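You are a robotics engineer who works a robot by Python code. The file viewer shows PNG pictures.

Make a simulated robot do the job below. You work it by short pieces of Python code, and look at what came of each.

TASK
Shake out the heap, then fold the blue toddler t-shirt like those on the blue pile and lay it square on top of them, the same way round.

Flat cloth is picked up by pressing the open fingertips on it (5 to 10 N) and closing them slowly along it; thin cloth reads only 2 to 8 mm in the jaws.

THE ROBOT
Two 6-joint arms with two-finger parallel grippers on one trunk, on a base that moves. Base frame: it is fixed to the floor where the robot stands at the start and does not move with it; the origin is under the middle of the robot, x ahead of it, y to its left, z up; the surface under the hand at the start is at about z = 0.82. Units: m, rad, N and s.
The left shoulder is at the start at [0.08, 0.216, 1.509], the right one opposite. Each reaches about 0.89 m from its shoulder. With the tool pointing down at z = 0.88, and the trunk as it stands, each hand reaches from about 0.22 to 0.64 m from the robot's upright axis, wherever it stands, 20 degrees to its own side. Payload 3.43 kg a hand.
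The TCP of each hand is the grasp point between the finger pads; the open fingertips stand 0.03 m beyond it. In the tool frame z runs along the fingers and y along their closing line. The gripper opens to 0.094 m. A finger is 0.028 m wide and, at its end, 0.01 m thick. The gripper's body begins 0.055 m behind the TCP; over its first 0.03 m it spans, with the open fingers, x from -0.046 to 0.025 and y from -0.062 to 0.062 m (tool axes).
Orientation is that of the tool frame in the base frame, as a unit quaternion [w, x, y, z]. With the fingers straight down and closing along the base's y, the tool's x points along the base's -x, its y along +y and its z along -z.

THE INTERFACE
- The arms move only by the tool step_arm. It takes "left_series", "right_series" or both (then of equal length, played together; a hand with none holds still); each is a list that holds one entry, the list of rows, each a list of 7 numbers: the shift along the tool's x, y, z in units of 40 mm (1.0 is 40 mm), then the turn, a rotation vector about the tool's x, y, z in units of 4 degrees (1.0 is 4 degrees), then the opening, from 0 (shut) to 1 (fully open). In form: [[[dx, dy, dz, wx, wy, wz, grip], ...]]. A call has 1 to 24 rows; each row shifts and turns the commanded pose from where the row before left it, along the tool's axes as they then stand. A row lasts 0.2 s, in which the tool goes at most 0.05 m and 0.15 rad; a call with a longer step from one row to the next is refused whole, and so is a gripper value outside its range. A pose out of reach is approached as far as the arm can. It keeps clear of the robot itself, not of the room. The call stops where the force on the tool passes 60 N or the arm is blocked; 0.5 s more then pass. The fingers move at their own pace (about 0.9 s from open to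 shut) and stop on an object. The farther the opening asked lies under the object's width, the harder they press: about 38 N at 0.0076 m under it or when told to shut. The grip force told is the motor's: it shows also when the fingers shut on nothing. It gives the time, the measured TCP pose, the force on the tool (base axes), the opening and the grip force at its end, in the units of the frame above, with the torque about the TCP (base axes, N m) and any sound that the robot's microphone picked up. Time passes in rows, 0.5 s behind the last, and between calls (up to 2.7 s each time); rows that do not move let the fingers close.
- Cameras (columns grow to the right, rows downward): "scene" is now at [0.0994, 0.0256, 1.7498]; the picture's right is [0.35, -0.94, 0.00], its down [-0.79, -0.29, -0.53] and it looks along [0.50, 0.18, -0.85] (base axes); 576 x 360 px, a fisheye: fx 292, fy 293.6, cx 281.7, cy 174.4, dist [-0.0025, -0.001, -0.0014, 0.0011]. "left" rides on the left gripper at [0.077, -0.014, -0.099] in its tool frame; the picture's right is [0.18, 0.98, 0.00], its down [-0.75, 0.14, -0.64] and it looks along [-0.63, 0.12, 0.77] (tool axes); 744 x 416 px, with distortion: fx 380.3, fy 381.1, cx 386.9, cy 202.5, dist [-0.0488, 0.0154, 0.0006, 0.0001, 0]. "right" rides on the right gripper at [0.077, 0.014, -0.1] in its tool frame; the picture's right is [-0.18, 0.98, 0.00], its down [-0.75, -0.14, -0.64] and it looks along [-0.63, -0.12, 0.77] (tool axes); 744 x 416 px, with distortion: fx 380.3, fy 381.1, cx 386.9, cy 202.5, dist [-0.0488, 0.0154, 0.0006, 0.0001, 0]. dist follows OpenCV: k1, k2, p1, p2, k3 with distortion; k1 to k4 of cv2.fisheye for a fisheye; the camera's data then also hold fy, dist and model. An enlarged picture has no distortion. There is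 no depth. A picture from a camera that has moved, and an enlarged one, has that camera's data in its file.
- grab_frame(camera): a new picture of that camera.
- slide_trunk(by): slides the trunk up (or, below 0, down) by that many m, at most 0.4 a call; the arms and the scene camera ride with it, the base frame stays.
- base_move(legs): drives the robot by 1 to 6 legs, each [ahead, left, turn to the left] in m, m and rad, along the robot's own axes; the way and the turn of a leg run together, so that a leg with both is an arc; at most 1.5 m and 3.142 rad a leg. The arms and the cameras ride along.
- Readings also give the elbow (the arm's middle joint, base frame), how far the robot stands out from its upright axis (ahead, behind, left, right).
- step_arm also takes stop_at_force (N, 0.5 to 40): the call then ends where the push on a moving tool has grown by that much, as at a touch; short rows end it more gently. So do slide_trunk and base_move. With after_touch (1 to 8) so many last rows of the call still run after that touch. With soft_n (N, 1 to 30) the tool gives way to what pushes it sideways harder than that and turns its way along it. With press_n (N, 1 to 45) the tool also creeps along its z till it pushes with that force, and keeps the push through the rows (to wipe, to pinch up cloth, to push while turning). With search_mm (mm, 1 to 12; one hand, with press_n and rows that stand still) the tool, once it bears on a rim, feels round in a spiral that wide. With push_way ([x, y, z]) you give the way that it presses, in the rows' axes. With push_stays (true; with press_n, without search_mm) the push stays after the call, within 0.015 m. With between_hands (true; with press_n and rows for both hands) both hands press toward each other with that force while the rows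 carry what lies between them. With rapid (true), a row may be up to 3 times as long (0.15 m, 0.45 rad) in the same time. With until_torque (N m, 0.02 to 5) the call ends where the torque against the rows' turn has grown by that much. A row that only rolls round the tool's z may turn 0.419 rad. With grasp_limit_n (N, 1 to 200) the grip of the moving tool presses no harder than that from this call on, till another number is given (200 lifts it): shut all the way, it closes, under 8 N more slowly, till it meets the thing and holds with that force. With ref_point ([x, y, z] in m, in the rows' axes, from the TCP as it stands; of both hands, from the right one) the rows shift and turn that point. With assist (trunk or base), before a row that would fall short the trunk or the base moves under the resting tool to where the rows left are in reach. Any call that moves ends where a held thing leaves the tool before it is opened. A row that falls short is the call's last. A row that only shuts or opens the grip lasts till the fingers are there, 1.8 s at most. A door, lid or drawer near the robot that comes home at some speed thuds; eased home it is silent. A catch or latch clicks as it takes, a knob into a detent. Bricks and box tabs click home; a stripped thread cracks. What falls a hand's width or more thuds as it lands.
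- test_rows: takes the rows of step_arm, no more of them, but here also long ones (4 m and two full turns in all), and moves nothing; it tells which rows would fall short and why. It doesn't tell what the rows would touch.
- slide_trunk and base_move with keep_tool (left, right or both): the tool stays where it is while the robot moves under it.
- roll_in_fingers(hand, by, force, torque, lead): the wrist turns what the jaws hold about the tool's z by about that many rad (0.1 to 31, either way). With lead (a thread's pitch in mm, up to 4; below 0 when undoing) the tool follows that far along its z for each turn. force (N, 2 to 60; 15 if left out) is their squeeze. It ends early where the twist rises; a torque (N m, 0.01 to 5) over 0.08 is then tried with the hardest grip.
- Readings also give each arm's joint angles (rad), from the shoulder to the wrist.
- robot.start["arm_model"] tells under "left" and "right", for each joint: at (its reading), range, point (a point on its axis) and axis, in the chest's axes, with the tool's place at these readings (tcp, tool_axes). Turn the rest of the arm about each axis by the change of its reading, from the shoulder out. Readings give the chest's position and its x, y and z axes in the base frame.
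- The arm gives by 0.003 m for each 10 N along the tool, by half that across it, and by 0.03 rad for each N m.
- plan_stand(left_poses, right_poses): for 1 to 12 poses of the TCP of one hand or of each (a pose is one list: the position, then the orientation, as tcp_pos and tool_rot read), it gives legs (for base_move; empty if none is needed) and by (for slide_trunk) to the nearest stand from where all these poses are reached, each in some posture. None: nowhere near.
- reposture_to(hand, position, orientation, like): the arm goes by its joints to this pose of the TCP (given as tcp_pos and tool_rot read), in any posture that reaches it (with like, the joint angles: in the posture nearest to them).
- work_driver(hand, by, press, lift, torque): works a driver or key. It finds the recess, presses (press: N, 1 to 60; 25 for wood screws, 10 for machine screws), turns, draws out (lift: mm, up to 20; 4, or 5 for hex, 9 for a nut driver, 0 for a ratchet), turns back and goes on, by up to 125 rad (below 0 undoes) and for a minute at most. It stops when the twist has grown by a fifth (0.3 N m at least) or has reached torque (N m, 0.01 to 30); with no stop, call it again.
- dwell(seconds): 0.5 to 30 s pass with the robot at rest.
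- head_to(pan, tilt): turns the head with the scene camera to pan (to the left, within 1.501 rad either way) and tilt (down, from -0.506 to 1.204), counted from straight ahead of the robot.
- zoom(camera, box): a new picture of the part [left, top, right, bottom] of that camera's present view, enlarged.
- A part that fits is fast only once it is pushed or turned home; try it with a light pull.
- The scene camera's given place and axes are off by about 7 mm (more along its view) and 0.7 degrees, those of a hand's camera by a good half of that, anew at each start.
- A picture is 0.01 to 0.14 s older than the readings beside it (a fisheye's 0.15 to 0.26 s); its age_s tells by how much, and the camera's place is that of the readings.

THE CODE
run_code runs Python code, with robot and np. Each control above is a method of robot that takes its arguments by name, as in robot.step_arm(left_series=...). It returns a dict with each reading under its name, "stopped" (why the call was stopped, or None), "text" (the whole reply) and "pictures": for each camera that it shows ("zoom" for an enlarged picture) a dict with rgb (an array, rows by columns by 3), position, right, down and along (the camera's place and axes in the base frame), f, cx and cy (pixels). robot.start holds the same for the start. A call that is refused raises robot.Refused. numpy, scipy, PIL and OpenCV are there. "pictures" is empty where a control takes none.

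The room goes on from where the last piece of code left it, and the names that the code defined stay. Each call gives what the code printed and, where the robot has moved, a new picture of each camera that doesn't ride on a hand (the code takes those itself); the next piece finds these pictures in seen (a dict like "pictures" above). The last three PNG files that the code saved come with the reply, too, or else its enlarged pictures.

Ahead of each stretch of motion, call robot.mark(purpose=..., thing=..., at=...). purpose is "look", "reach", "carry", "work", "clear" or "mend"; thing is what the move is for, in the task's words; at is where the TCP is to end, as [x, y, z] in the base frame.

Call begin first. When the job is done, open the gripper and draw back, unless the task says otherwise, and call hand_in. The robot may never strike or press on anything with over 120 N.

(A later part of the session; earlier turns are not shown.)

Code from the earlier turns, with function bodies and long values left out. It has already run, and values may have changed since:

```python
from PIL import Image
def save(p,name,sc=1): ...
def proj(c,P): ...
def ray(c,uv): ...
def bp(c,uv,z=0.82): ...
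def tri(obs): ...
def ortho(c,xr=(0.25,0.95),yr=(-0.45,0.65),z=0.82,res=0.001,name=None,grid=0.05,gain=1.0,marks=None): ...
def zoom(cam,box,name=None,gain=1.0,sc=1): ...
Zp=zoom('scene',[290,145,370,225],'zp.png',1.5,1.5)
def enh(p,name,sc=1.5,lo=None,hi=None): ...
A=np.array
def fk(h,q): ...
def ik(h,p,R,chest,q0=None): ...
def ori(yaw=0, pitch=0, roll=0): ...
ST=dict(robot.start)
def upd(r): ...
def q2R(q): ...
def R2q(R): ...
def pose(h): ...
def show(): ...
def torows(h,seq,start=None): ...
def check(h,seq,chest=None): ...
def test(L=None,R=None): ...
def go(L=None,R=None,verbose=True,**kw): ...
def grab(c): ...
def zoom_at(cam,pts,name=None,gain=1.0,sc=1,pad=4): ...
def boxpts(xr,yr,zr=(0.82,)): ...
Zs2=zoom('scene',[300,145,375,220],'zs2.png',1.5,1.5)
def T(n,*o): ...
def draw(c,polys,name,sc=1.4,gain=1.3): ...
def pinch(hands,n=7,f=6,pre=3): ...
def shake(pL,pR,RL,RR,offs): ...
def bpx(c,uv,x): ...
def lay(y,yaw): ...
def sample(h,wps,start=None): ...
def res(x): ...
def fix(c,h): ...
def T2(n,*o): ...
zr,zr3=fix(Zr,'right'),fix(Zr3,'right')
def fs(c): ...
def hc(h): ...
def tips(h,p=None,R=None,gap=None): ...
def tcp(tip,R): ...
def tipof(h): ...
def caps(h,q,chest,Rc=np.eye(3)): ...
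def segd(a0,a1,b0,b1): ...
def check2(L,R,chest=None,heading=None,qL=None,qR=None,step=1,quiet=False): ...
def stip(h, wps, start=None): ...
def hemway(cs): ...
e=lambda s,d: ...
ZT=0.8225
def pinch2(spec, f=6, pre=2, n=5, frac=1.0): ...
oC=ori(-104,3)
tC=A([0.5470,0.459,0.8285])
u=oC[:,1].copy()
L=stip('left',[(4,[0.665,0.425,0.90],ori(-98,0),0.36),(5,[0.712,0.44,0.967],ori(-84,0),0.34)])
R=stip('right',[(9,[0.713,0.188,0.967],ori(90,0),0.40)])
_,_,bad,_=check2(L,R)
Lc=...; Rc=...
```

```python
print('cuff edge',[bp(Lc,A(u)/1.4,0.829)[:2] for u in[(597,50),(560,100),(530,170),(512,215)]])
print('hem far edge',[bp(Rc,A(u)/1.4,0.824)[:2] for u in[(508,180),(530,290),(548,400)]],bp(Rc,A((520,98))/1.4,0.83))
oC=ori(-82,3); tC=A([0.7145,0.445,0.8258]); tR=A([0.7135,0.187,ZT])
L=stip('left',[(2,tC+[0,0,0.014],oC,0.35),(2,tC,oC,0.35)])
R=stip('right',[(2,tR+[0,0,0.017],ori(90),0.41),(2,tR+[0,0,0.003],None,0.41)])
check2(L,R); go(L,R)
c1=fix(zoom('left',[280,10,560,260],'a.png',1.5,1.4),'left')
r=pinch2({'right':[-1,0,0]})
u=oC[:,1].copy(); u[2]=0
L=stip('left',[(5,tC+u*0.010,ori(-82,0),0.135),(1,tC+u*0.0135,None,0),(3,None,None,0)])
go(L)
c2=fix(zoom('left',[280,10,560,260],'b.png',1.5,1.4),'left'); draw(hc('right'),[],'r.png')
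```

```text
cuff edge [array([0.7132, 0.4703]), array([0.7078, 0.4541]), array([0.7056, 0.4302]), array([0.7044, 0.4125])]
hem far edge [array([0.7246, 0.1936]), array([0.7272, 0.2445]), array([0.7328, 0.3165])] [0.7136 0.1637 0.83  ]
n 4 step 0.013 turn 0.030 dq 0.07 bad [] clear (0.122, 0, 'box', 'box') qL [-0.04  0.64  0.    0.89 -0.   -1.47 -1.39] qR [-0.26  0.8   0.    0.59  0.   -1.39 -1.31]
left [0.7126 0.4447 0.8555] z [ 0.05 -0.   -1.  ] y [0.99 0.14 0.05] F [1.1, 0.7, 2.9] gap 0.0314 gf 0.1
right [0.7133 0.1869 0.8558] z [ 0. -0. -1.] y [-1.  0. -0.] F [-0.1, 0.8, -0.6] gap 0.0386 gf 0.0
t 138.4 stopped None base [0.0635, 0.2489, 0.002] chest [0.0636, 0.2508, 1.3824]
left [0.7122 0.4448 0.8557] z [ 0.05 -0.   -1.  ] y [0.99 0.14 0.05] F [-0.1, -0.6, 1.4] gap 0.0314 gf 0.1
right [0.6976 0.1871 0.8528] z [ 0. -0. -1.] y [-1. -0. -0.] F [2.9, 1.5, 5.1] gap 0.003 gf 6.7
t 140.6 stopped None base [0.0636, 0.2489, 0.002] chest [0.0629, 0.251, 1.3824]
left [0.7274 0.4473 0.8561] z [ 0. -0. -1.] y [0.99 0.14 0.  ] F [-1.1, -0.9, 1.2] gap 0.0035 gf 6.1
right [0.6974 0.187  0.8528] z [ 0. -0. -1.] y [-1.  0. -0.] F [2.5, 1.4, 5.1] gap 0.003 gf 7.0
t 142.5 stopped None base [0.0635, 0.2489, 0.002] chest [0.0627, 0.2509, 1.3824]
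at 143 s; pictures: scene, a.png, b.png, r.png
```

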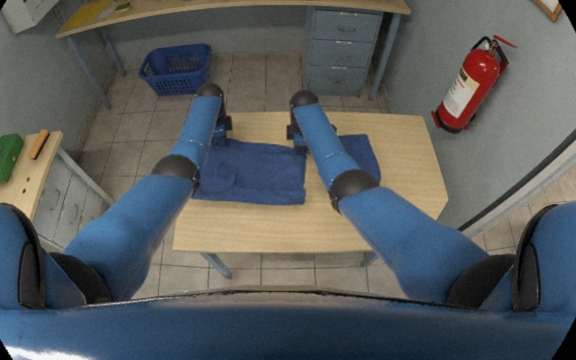

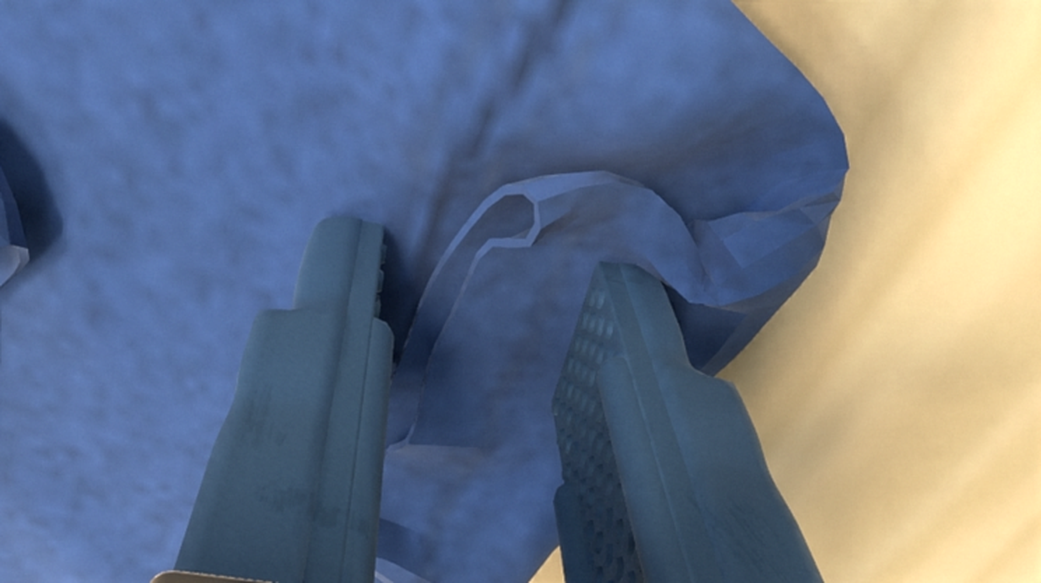

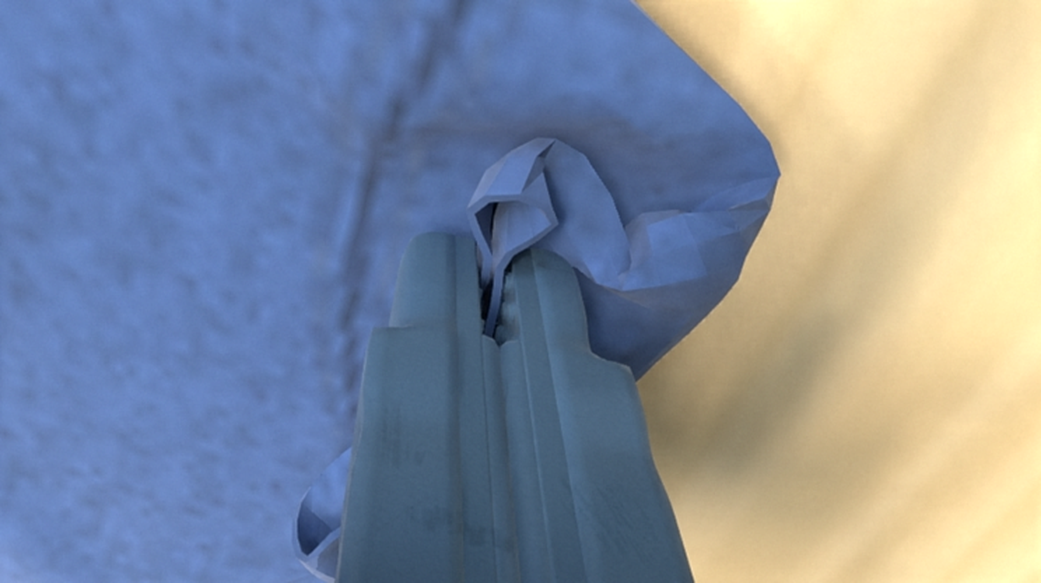

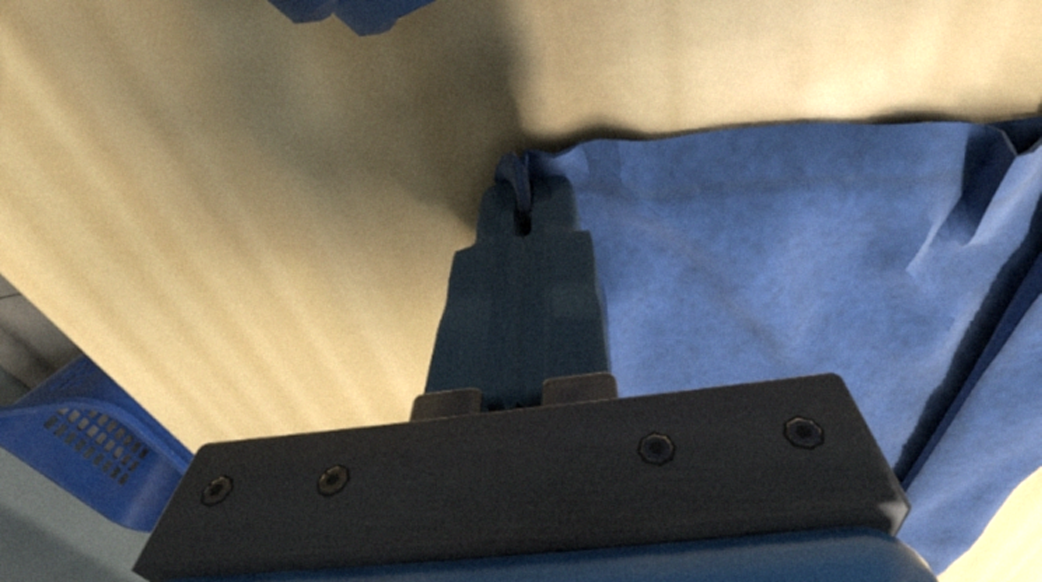

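```python
robot.mark(purpose='work',thing='fold the far side of the t-shirt onto its back',at=[0.58,0.442,0.866])
L=stip('left',[(3,[0.727,0.443,0.868],ori(-84,3),0),(4,[0.682,0.438,0.910],ori(-90,10),0),(4,[0.622,0.439,0.888],ori(-97,17),0),(4,[0.588,0.442,0.841],ori(-101,22),0)])
R=stip('right',[(3,[0.693,0.187,0.838],ori(90,3),0),(4,[0.674,0.187,0.850],ori(90,10),0),(4,[0.655,0.188,0.845],ori(90,17),0),(4,[0.645,0.188,0.8355],ori(90,21),0)])
_,_,bad,_=check2(L,R)
if not bad:
    go(L,R)
    Lc=hc('left'); draw(Lc,[],'l.png'); Rc=hc('right'); draw(Rc,[],'r.png')
    Z7=fs(zoom_at('scene',boxpts((0.45,0.80),(0.14,0.58))))
    ortho(Z7,xr=(0.40,0.84),yr=(0.1,0.6),z=0.826,res=0.0005,name='o.png',gain=1.5)
```

```text
n 15 step 0.019 turn 0.043 dq 0.15 bad [] clear (0.121, 9, 'box', 'box') qL [-0.07  0.01  0.    1.79 -0.03 -1.42 -1.7 ] qR [-0.35  0.25  0.    1.48 -0.13 -1.39 -1.22]
left [0.5768 0.4411 0.8682] z [ 0.38  0.   -0.93] y [ 0.91 -0.18  0.37] F [0.4, -1.0, 0.4] gap 0.0035 gf 6.3
right [0.633  0.1874 0.8606] z [ 0.35  0.   -0.93] y [-0.93 -0.01 -0.35] F [0.7, 0.7, 0.4] gap 0.0029 gf 6.0
t 146.0 stopped None base [0.0635, 0.2489, 0.002] chest [0.0632, 0.2507, 1.3824]
at 146 s; pictures: scene, l.png, r.png, o.png
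```

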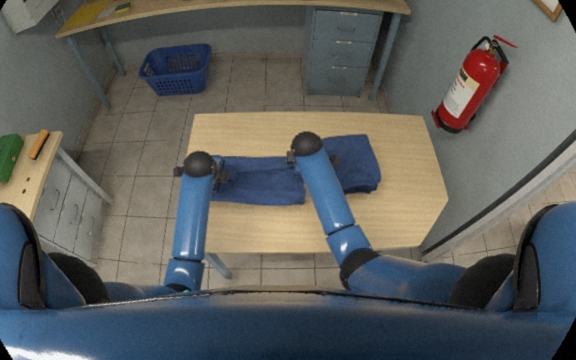

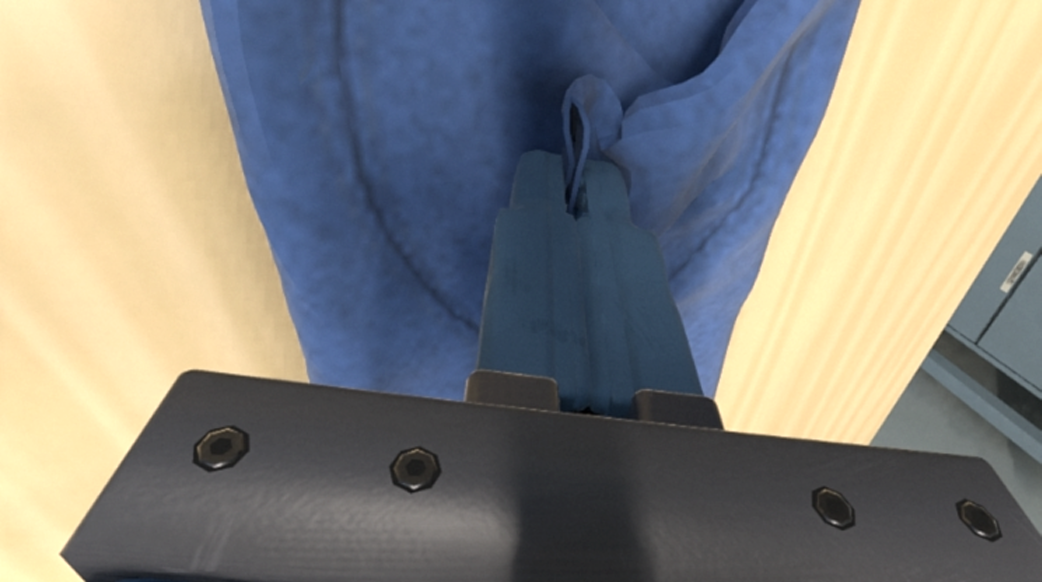

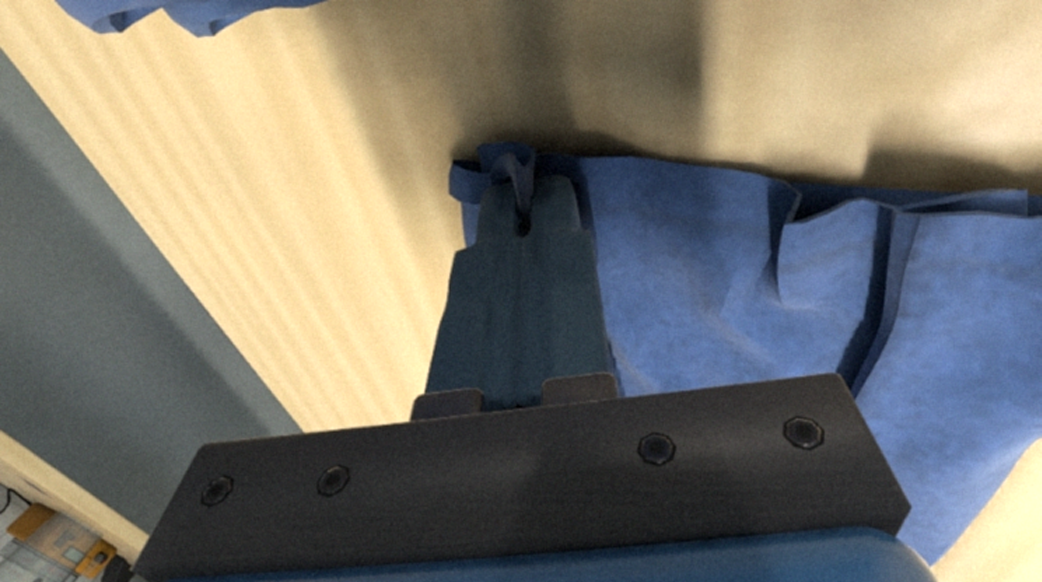

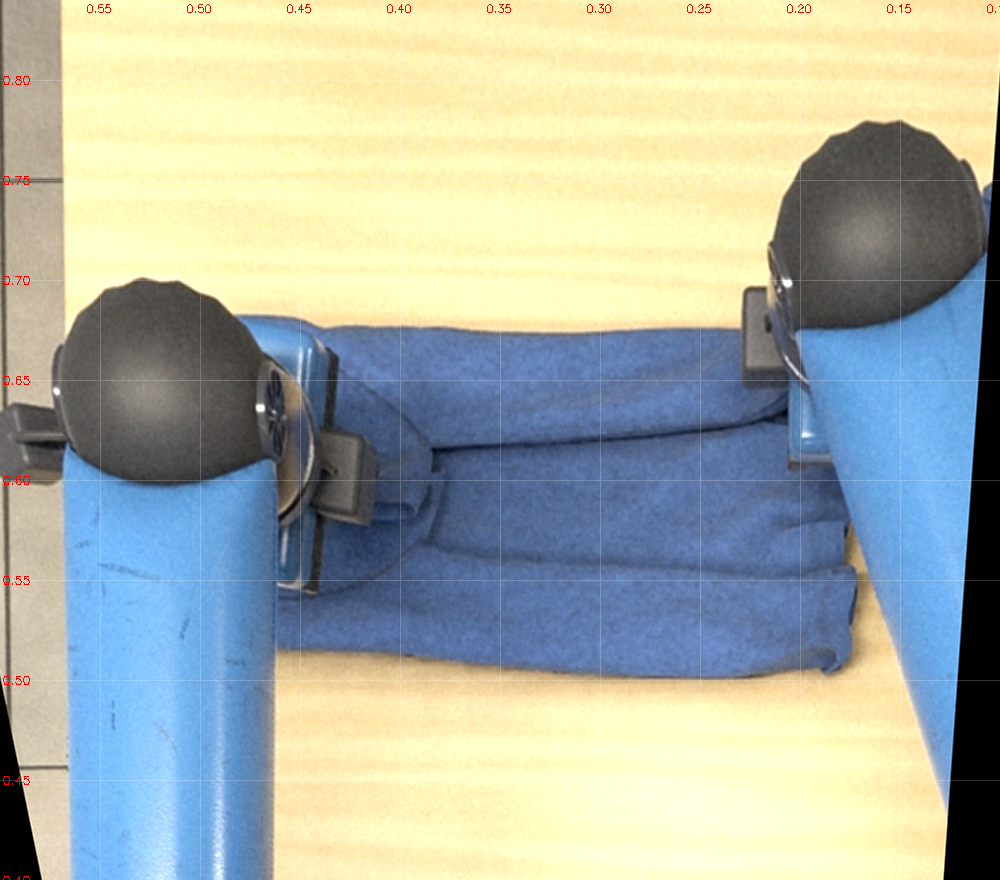

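```python
L=stip('left',[(2,[0.588,0.442,0.839],None,0),(3,[0.573,0.444,0.841],ori(-101,14),0.36),(3,[0.551,0.448,0.845],ori(-101,6),0.36)])
R=stip('right',[(2,[0.638,0.188,0.8345],None,0),(3,[0.623,0.188,0.836],ori(90,13),0.38),(3,[0.603,0.188,0.841],ori(90,5),0.38)])
check2(L,R); go(L,R)
robot.mark(purpose='clear',thing='far flap of the t-shirt',at=[0.55,0.56,0.93])
L=stip('left',[(3,[0.545,0.46,0.885],ori(-98,5),0.4),(5,[0.53,0.585,0.905],ori(-90,8),0.45)])
R=stip('right',[(3,[0.598,0.183,0.885],ori(90,4),0.4),(5,[0.60,0.145,0.925],ori(90,4),0.45)])
_,_,bad,_=check2(L,R)
if not bad: go(L,R)
Lc=hc('left'); draw(Lc,[],'l.png'); Rc=hc('right'); draw(Rc,[],'r.png')
Z8=fs(zoom_at('scene',boxpts((0.45,0.75),(0.14,0.58))))
ortho(Z8,xr=(0.44,0.78),yr=(0.1,0.6),z=0.828,res=0.0004,name='o.png',gain=1.5)
```

```text
n 8 step 0.008 turn 0.047 dq 0.06 bad [] clear (0.13, 1, 'box', 'box') qL [-0.05  0.09  0.    1.77 -0.   -1.75 -1.72] qR [-0.33  0.31  0.    1.46 -0.03 -1.69 -1.24]
left [0.5491 0.4487 0.8748] z [ 0.11 -0.   -0.99] y [ 0.98 -0.19  0.1 ] F [0.5, -0.4, 1.0] gap 0.0339 gf 0.0
right [0.6008 0.1883 0.8708] z [ 0.09  0.   -1.  ] y [-1.    0.   -0.09] F [1.5, -0.3, -1.3] gap 0.0354 gf 0.1
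t 148.3 stopped None base [0.0635, 0.2489, 0.002] chest [0.0639, 0.2508, 1.3824]
n 8 step 0.034 turn 0.030 dq 0.09 bad [] clear (0.141, 0, 'box', 'box') qL [ 0.32  0.1   0.    1.94  0.05 -1.91 -1.87] qR [-0.24  0.33  0.    1.7  -0.02 -1.96 -1.33]
left [0.5254 0.5854 0.934 ] z [ 0.13 -0.   -0.99] y [ 0.99 -0.    0.13] F [0.3, -1.1, 0.9] gap 0.041 gf 0.2
right [0.5976 0.1446 0.954 ] z [ 0.07  0.   -1.  ] y [-1.    0.   -0.07] F [0.0, 1.1, -0.8] gap 0.0424 gf 0.1
t 150.4 stopped None base [0.0635, 0.2489, 0.002] chest [0.0634, 0.2509, 1.3824]
at 150 s; pictures: scene, l.png, r.png, o.png
```

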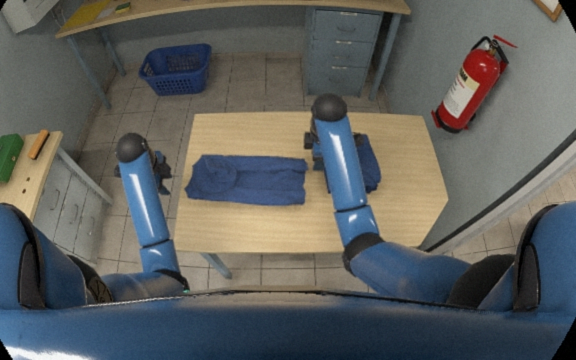

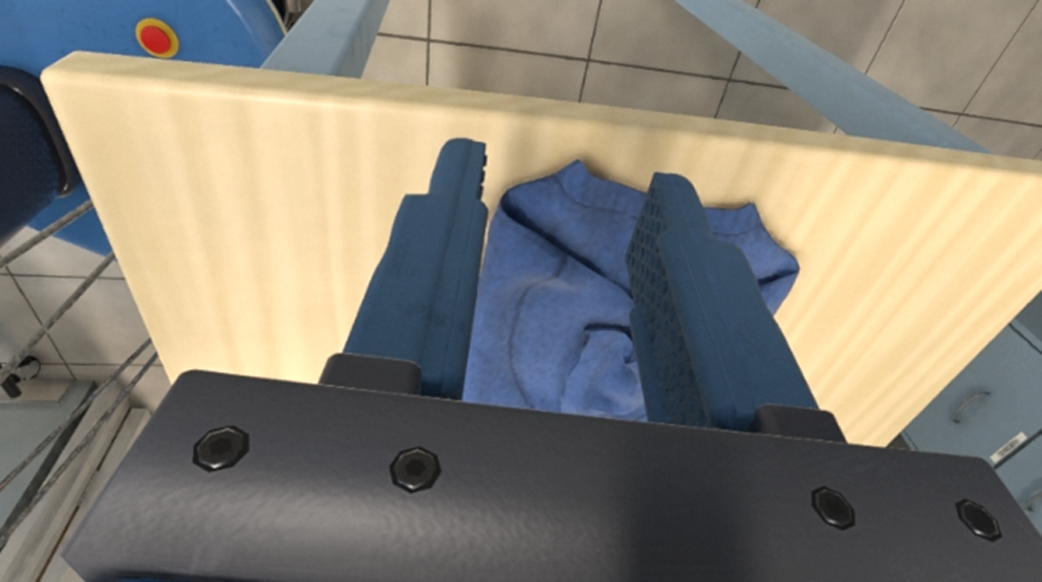

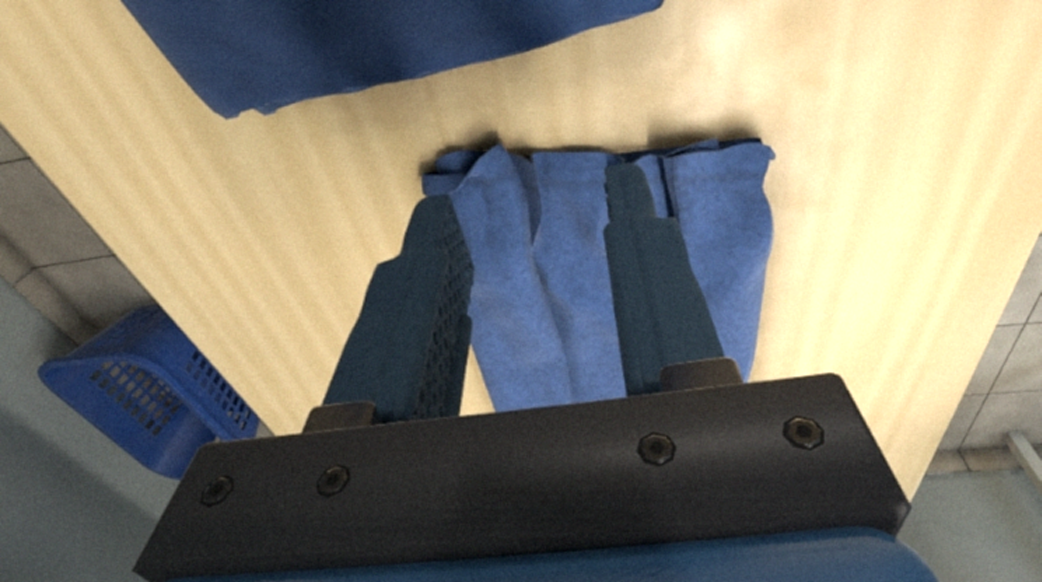

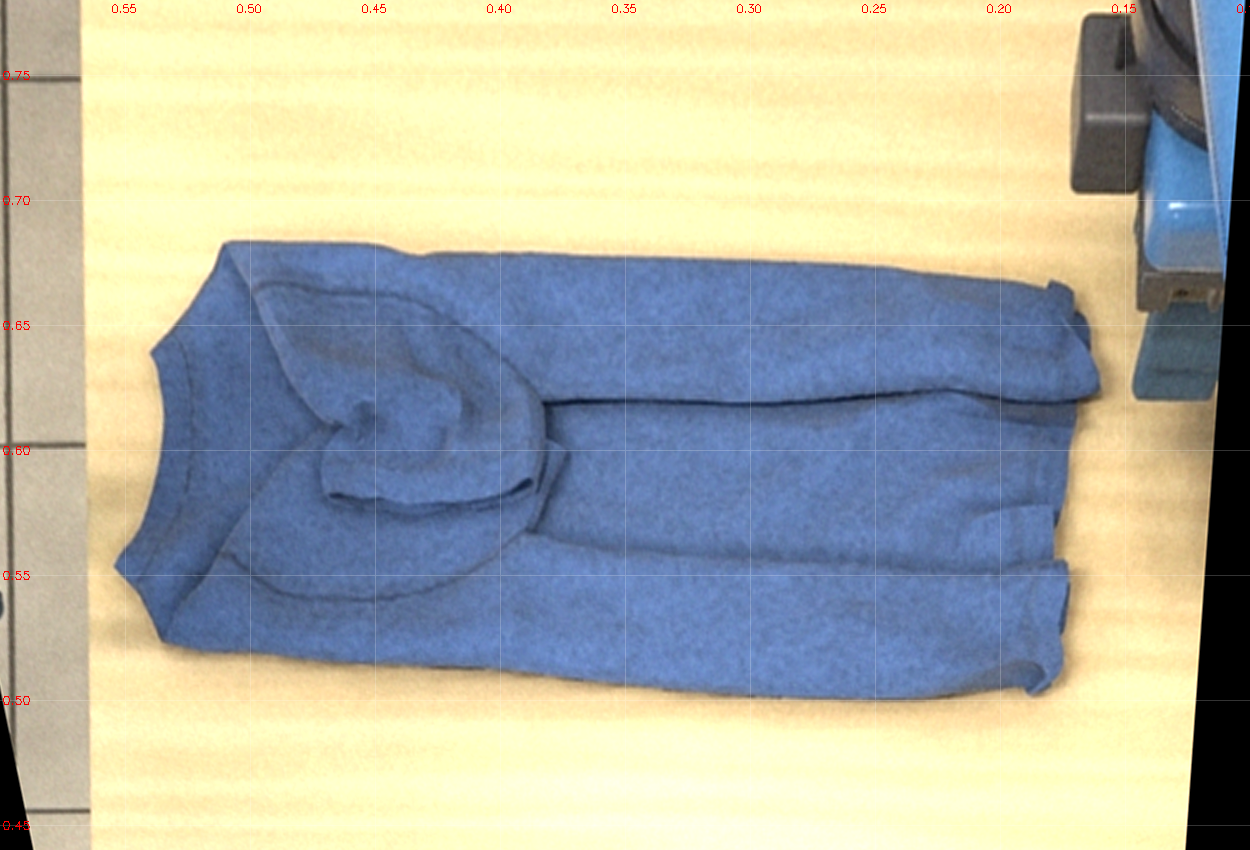

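```python
ims=[]
for c in (zr,zr3,fs(Zs2),fs(Zp)):
    ortho(c,xr=(0.51,0.78),yr=(-0.10,0.15),z=0.87,res=0.0005,name='t.png',gain=1.5); ims.append(np.asarray(Image.open('t.png')))
Image.fromarray(np.vstack([np.hstack(ims[:2]),np.hstack(ims[2:])])).save('p.png')
import os; os.remove('t.png')
qL0=[0,0.1,0,1.8,0,-1.8,0]; qR0=[-0.65,0.8,0,0.6,0,-1.4,-2.5]
def one(tl,ol,tr,or_): return [(tcp(tl,ol),ol,0)]*2,[(tcp(tr,or_),or_,0)]*2
for bx,by,tz in ((0.11,0.33,1.31),(0.11,0.35,1.33),(0.11,0.31,1.30)):
    for pl,pr,rr in ((8,-6,0),(10,-4,0),(10,-4,5)):
        print((bx,by,tz),(pl,pr,rr),end=' '); check2(*one([0.538,0.525,ZT],ori(0,pl),[0.665,0.502,ZT],ori(180,pr,rr)),[bx,by,tz],0,qL0,qR0)
for bx,by,tz in ((0.11,0.03,1.33),(0.11,0.0,1.31),(0.13,0.0,1.33)):
    for pl,pr,rr in ((8,-6,6),(10,-4,6)):
        print((bx,by,tz),(pl,pr,rr),end=' '); check2(*one([0.521,0.18,ZT],ori(0,pl,3),[0.648,0.18,ZT],ori(180,pr,rr)),[bx,by,tz],0,qL0,qR0)
```

```text
(0.11, 0.33, 1.31) (8, -6, 0) n 2 step 0.000 turn 0.000 dq 0.00 bad [] clear (0.031, 0, 'box', 'box') qL [-0.07 -0.06  0.    2.09 -0.01 -1.9   0.06] qR [-0.66  1.01  0.    0.38  0.06 -1.48 -2.49]
(0.11, 0.33, 1.31) (10, -4, 0) n 2 step 0.000 turn 0.000 dq 0.00 bad [] clear (0.032, 1, 'box', 'box') qL [-0.07 -0.08  0.    2.11 -0.01 -1.86  0.06] qR [-0.67  0.94  0.    0.54  0.04 -1.53 -2.48]
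(0.11, 0.33, 1.31) (10, -4, 5) n 2 step 0.000 turn 0.000 dq 0.00 bad [] clear (0.036, 0, 'box', 'box') qL [-0.07 -0.08  0.    2.11 -0.01 -1.86  0.06] qR [-0.64  0.85  0.    0.7   0.11 -1.56 -2.51]
(0.11, 0.35, 1.33) (8, -6, 0) n 2 step 0.000 turn 0.000 dq 0.00 bad [] clear (0.031, 0, 'box', 'box') qL [-0.13 -0.07  0.    2.04 -0.02 -1.83  0.12] qR [-0.63  0.93  0.    0.48  0.06 -1.49 -2.51]
(0.11, 0.35, 1.33) (10, -4, 0) n 2 step 0.000 turn 0.000 dq 0.00 bad [] clear (0.032, 1, 'box', 'box') qL [-0.13 -0.09  0.    2.06 -0.02 -1.79  0.12] qR [-0.64  0.87  0.    0.59  0.04 -1.52 -2.5 ]
(0.11, 0.35, 1.33) (10, -4, 5) n 2 step 0.000 turn 0.000 dq 0.00 bad [] clear (0.036, 0, 'box', 'box') qL [-0.13 -0.09  0.    2.06 -0.02 -1.79  0.12] qR [-0.61  0.8   0.    0.73  0.11 -1.54 -2.53]
(0.11, 0.31, 1.3) (8, -6, 0) n 2 step 0.000 turn 0.000 dq 0.00 bad [('r', 0, 0.004), ('r', 1, 0.004)] clear (0.029, 0, 'box', 'box') qL [-0.   -0.05  0.    2.12 -0.   -1.93  0.  ] qR [-0.68  1.11  0.    0.22  0.07 -1.39 -2.47]
(0.11, 0.31, 1.3) (10, -4, 0) n 2 step 0.000 turn 0.000 dq 0.00 bad [] clear (0.032, 1, 'box', 'box') qL [-0.   -0.07  0.    2.14 -0.   -1.89  0.  ] qR [-0.69  1.07  0.    0.29  0.05 -1.42 -2.46]
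(0.11, 0.31, 1.3) (10, -4, 5) n 2 step 0.000 turn 0.000 dq 0.00 bad [] clear (0.036, 0, 'box', 'box') qL [-0.   -0.07  0.    2.14 -0.   -1.89  0.  ] qR [-0.67  0.92  0.    0.6   0.11 -1.52 -2.48]
(0.11, 0.03, 1.33) (8, -6, 6) n 2 step 0.000 turn 0.000 dq 0.00 bad [] clear (0.017, 0, 'fore', 'fore') qL [-0.25 -0.1   0.    2.07 -0.09 -1.85  0.22] qR [-0.62  0.75  0.    0.83  0.15 -1.6  -2.53]
(0.11, 0.03, 1.33) (10, -4, 6) n 2 step 0.000 turn 0.000 dq 0.00 bad [] clear (0.018, 0, 'fore', 'fore') qL [-0.26 -0.12  0.    2.08 -0.1  -1.81  0.23] qR [-0.62  0.72  0.    0.89  0.13 -1.6  -2.52]
(0.11, 0.0, 1.31) (8, -6, 6) n 2 step 0.000 turn 0.000 dq 0.00 bad [] clear (0.023, 1, 'fore', 'fore') qL [-0.16 -0.1   0.    2.13 -0.08 -1.9   0.12] qR [-0.66  0.83  0.    0.75  0.15 -1.59 -2.49]
(0.11, 0.0, 1.31) (10, -4, 6) n 2 step 0.000 turn 0.000 dq 0.00 bad [] clear (0.024, 1, 'fore', 'fore') qL [-0.16 -0.12  0.    2.15 -0.08 -1.87  0.13] qR [-0.66  0.79  0.    0.81  0.13 -1.59 -2.48]
(0.13, 0.0, 1.33) (8, -6, 6) n 2 step 0.000 turn 0.000 dq 0.00 bad [] clear (0.026, 1, 'fore', 'fore') qL [-0.17 -0.17  0.    2.14 -0.08 -1.84  0.14] qR [-0.68  0.76  0.    0.81  0.15 -1.59 -2.47]
(0.13, 0.0, 1.33) (10, -4, 6) n 2 step 0.000 turn 0.000 dq 0.00 bad [] clear (0.027, 1, 'fore', 'fore') qL [-0.17 -0.19  0.    2.15 -0.08 -1.8   0.14] qR [-0.68  0.73  0.    0.87  0.13 -1.59 -2.46]
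at 150 s; pictures: p.png
```

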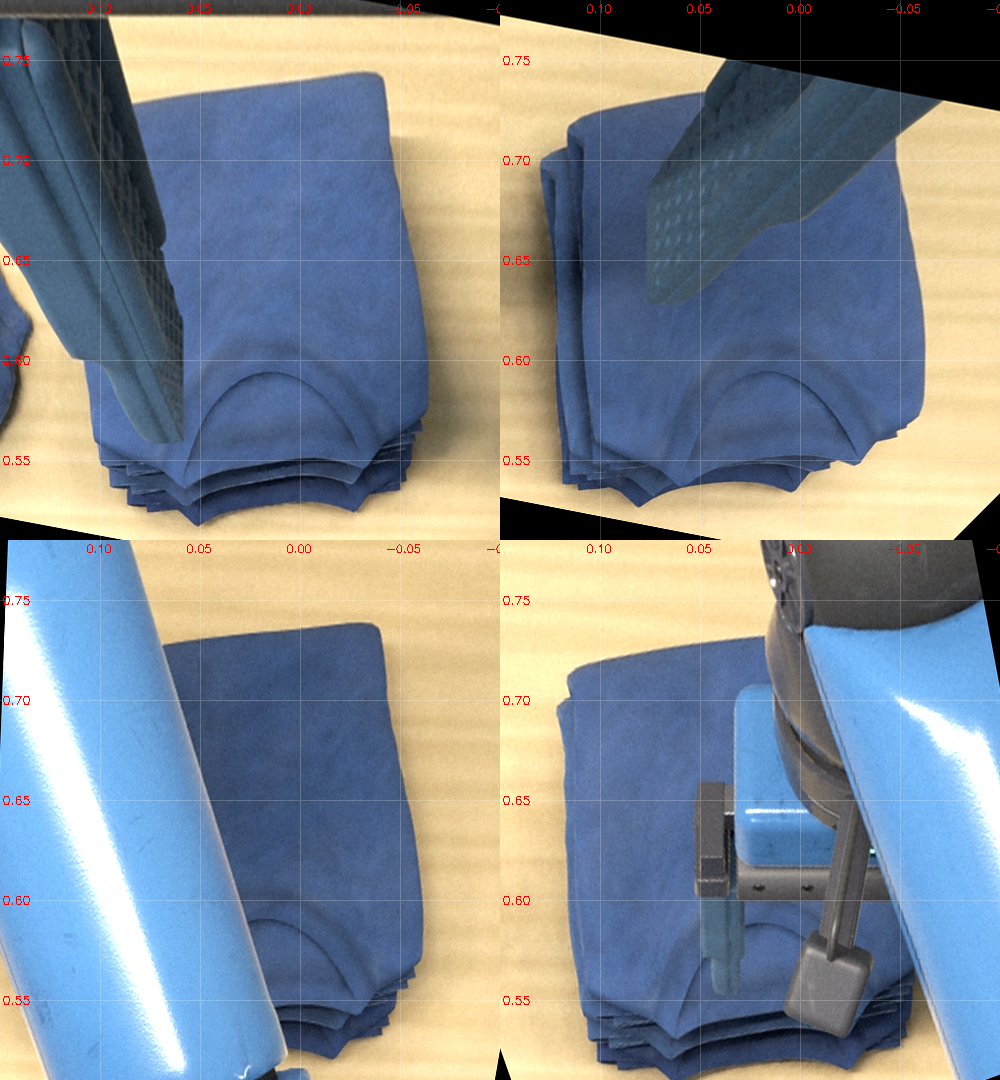

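```python
robot.mark(purpose='reach',thing='shoulders of the t-shirt',at=[0.534,0.528,0.853])
r=upd(robot.base_move(legs=[[0.045,0.085,0.0]])); show()
oL=ori(4,8,0); oR=ori(176,-4,3)
tL=A([0.539,0.5315,ZT]); tR=A([0.663,0.5075,ZT])
L=stip('left',[(12,tL+[0,0,0.10],ori(4,14,0),0.60)])
R=stip('right',[(12,tR+[0,0,0.11],oR,0.60)])
_,_,bad,w=check2(L,R); test(L,R)
```

```text
left [0.5703 0.6723 0.9335] z [ 0.13 -0.   -0.99] y [0.99 0.   0.13] F [-1.1, 0.5, 0.7] gap 0.041 gf 0.1
right [0.6433 0.2325 0.9543] z [ 0.06  0.   -1.  ] y [-1.    0.   -0.06] F [0.6, 1.7, -0.6] gap 0.0424 gf 0.0
t 152.1 stopped None base [0.1067, 0.3347, 0.004] chest [0.1089, 0.3377, 1.3824]
n 12 step 0.030 turn 0.137 dq 0.18 bad [] clear (0.04, 10, 'box', 'box') qL [-0.08 -0.09  0.    2.2  -0.02 -1.87  0.14] qR [-0.65  0.85  0.    0.83  0.09 -1.7  -2.41]
every row is in reach
at 152 s; pictures: scene
```

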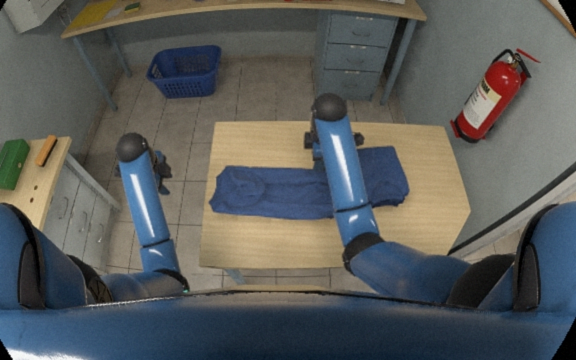

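```python
go(L,R)
r=upd(robot.slide_trunk(by=-0.06)); show()
Lc=hc('left'); draw(Lc,tips('left',tcp(tL,oL),oL),'l.png'); Rc=hc('right'); draw(Rc,tips('right',tcp(tR,oR),oR),'r.png')
```

```text
left [0.5311 0.5301 0.9524] z [ 0.24  0.   -0.97] y [-0.07  1.   -0.02] F [-0.7, 0.0, 1.5] gap 0.056 gf 0.0
right [0.6643 0.5048 0.9628] z [-0.07  0.05 -1.  ] y [-0.07 -1.   -0.05] F [-1.6, -1.3, 0.0] gap 0.0554 gf 0.1
t 155.9 stopped None base [0.1063, 0.3345, 0.004] chest [0.1076, 0.3354, 1.3824]
left [0.5308 0.5296 0.8926] z [ 0.24  0.   -0.97] y [-0.07  1.   -0.02] F [0.1, 0.2, 0.1] gap 0.056 gf 0.0
right [0.6645 0.5049 0.9034] z [-0.07  0.05 -1.  ] y [-0.07 -1.   -0.05] F [-0.1, 0.1, 0.0] gap 0.0554 gf 0.1
t 157.2 stopped None base [0.1063, 0.3345, 0.004] chest [0.1077, 0.3353, 1.3229]
at 157 s; pictures: scene, l.png, r.png
```

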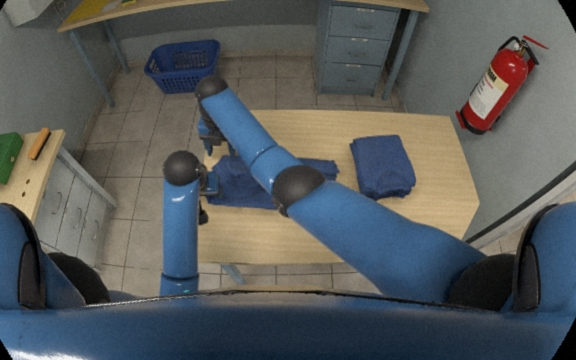

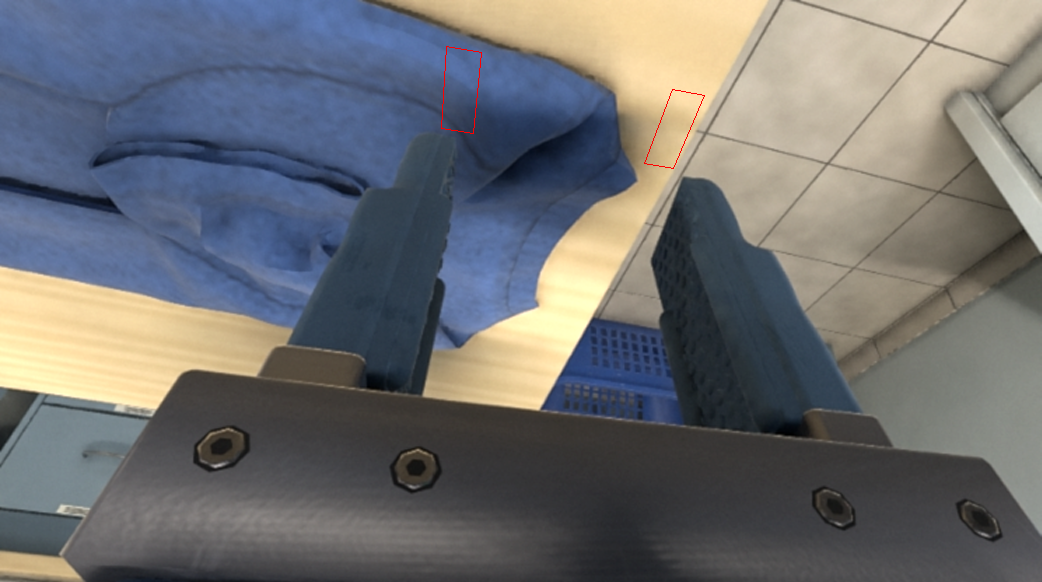

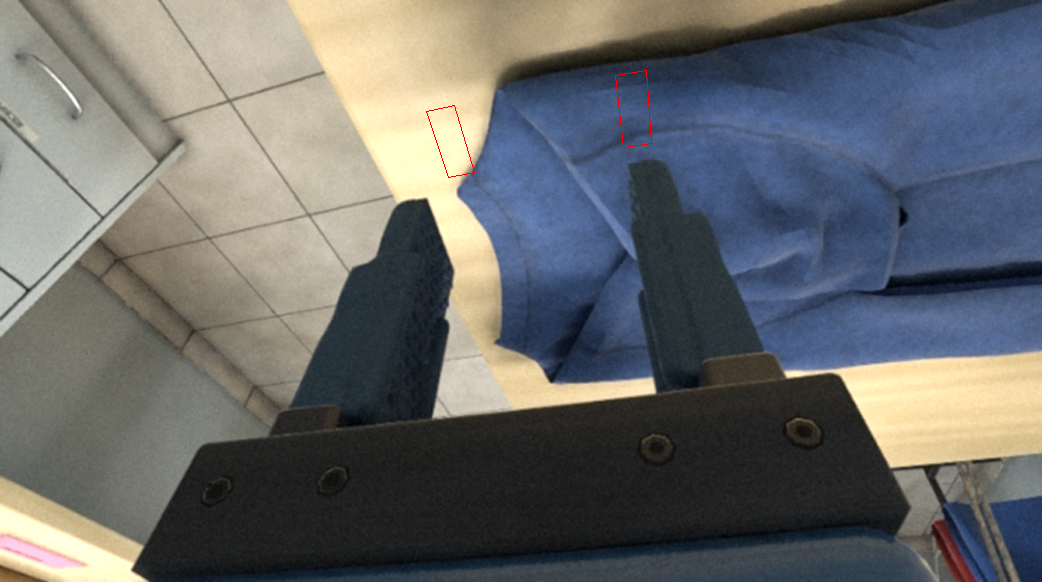

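```python
oL=ori(4,8,-4); oR=ori(176,-1,-3)
tL=A([0.539,0.5315,ZT+0.003]); tR=A([0.664,0.5085,ZT+0.001])
L=stip('left',[(2,tL+[0,0,0.02],ori(4,10,-3),0.58),(2,tL+[0,0,0.004],oL,0.58)])
R=stip('right',[(2,tR+[0,0,0.022],ori(176,-2,-1),0.59),(2,tR+[0,0,0.004],oR,0.59)])
_,_,bad,w=check2(L,R); test(L,R)
if not bad and w[0]>0.005:
    go(L,R)
    r=pinch2({'left':[0,-1,0],'right':[0,-1,0]},n=7,f=7)
    draw(hc('left'),[],'l.png'); draw(hc('right'),[],'r.png')
```

```text
n 4 step 0.015 turn 0.043 dq 0.11 bad [] clear (0.019, 3, 'box', 'box') qL [-0.02 -0.05  0.    2.07  0.07 -1.87  0.11] qR [-0.69  0.94  0.    0.49 -0.03 -1.49 -2.37]
every row is in reach
left [0.5346 0.5341 0.8587] z [ 0.14 -0.07 -0.99] y [-0.07  0.99 -0.08] F [-0.8, -1.6, 1.6] gap 0.056 gf 0.0
right [0.665  0.5099 0.8579] z [-0.02 -0.06 -1.  ] y [-0.07 -1.    0.06] F [-1.5, 0.5, 3.2] gap 0.0554 gf 0.0
t 158.5 stopped None base [0.1063, 0.3345, 0.004] chest [0.1077, 0.3357, 1.323]
left [0.5374 0.5085 0.8555] z [ 0.14 -0.07 -0.99] y [-0.07  0.99 -0.08] F [-0.9, 1.0, 6.1] gap 0.0062 gf 15.9
right [0.6624 0.4851 0.8538] z [-0.02 -0.05 -1.  ] y [-0.07 -1.    0.05] F [-0.1, 2.3, 6.4] gap 0.0061 gf 12.4
t 161.0 stopped None base [0.1063, 0.3346, 0.004] chest [0.1062, 0.3355, 1.323]
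at 161 s; pictures: scene, l.png, r.png
```

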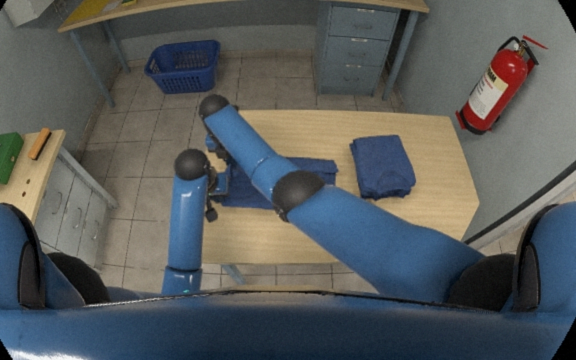

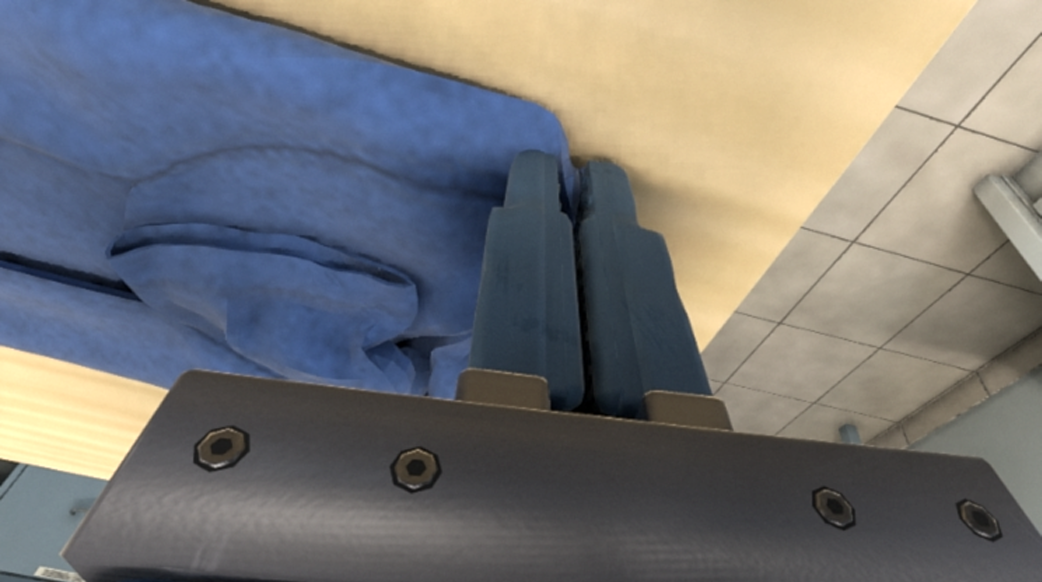

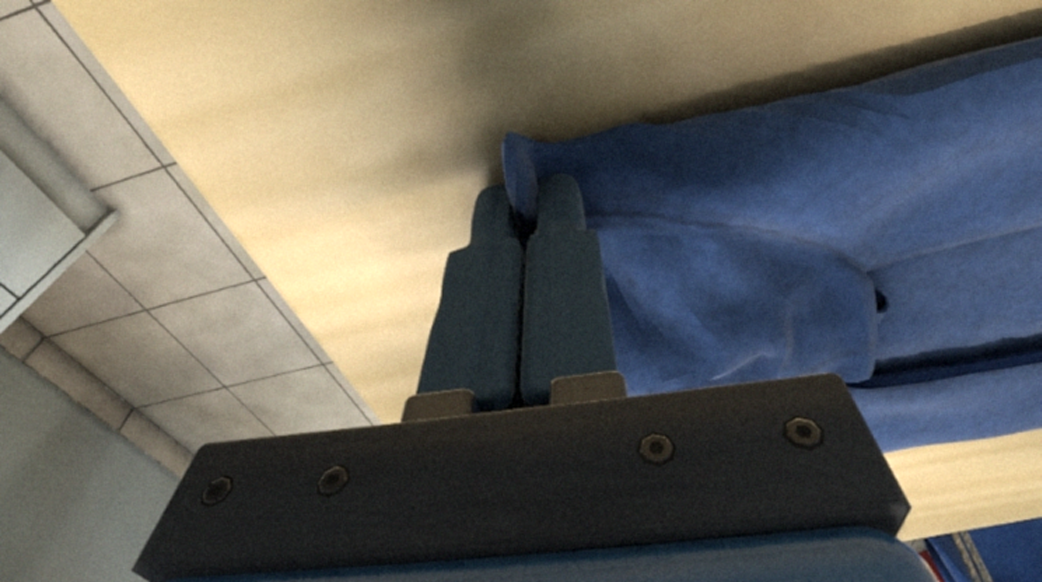

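```python
robot.mark(purpose='work',thing='fold the t-shirt in half, neck onto hem',at=[0.522,0.205,0.872])
L=stip('left',[(3,[0.541,0.498,0.858],ori(3,15,0),0),(3,[0.539,0.474,0.893],ori(2,22,5),0)])
R=stip('right',[(3,[0.6615,0.477,0.858],ori(177,0,5),0),(3,[0.660,0.462,0.893],ori(178,0,14),0)])
qL,qR,bad,w=check2(L,R); test(L,R)
d=A([0,-0.235,0]); ch=A(ST['chest position'])+d
L2=stip('left',[(5,[0.526,0.210,0.842],ori(0,12,6),0)],e(L,d)); R2=stip('right',[(5,[0.646,0.211,0.842],ori(180,-2,16),0)],e(R,d))
qL,qR,_,_=check2(L2,R2,ch,0,qL,qR)
for by in (0.10,0.06,0.03):
    check2(*one([0.524,0.18,ZT],ori(0,9,4),[0.646,0.18,ZT],ori(180,-3,8)),[0.108,by,1.323],0,qL,qR)
```

```text
n 6 step 0.017 turn 0.053 dq 0.12 bad [] clear (0.021, 0, 'box', 'box') qL [-0.35 -0.1   0.    2.28 -0.21 -1.84  0.27] qR [-0.54  0.62  0.    1.29  0.21 -1.78 -2.51]
every row is in reach
n 5 step 0.015 turn 0.036 dq 0.04 bad [] clear (0.022, 4, 'fore', 'fore') qL [-0.42 -0.05  0.    2.09 -0.19 -1.89  0.34] qR [-0.51  0.54  0.    1.26  0.26 -1.69 -2.59]
n 2 step 0.000 turn 0.000 dq 0.00 bad [] clear (-0.002, 0, 'fore', 'fore') qL [-0.47 -0.02  0.    2.   -0.14 -1.87  0.41] qR [-0.51  0.55  0.    1.21  0.15 -1.73 -2.61]
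n 2 step 0.000 turn 0.000 dq 0.00 bad [] clear (0.006, 0, 'fore', 'fore') qL [-0.36 -0.06  0.    2.05 -0.12 -1.86  0.31] qR [-0.57  0.62  0.    1.09  0.15 -1.67 -2.56]
n 2 step 0.000 turn 0.000 dq 0.00 bad [] clear (0.012, 0, 'fore', 'fore') qL [-0.27 -0.09  0.    2.08 -0.11 -1.85  0.22] qR [-0.62  0.68  0.    0.97  0.14 -1.62 -2.52]
at 161 s; pictures: scene
```

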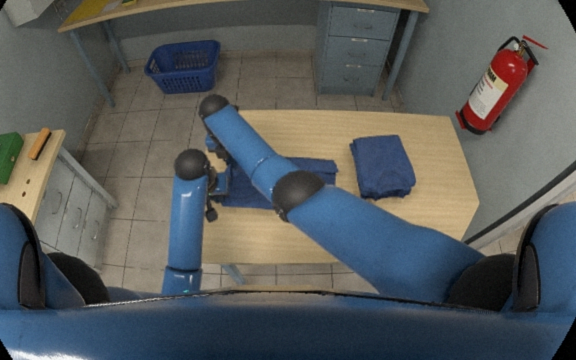

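```python
go(L,R)
draw(hc('right'),[],'a.png')
r=upd(robot.base_move(legs=[[-0.005,-0.225,0.0]])); show()
Lc=hc('left'); draw(Lc,[],'l.png'); Rc=hc('right'); draw(Rc,[],'r.png')
```

```text
left [0.5282 0.472  0.9185] z [ 0.38  0.08 -0.92] y [-0.03  1.    0.07] F [-0.6, 0.3, 0.9] gap 0.0043 gf 38.1
right [0.6601 0.4532 0.9188] z [-0.    0.24 -0.97] y [-0.03 -0.97 -0.24] F [-1.1, 0.1, -0.2] gap 0.005 gf 38.3
t 163.6 stopped None base [0.1063, 0.3345, 0.004] chest [0.1075, 0.3353, 1.323]
left [0.5251 0.2505 0.9182] z [ 0.37  0.08 -0.92] y [-0.03  1.    0.08] F [-0.3, -0.3, -0.4] gap 0.0043 gf 37.9
right [0.657  0.2319 0.9187] z [-0.    0.24 -0.97] y [-0.03 -0.97 -0.24] F [0.0, 0.7, -0.5] gap 0.005 gf 37.9
t 166.4 stopped None base [0.1038, 0.1102, 0.003] chest [0.1047, 0.1126, 1.323]
at 167 s; pictures: scene, a.png, l.png, r.png
```

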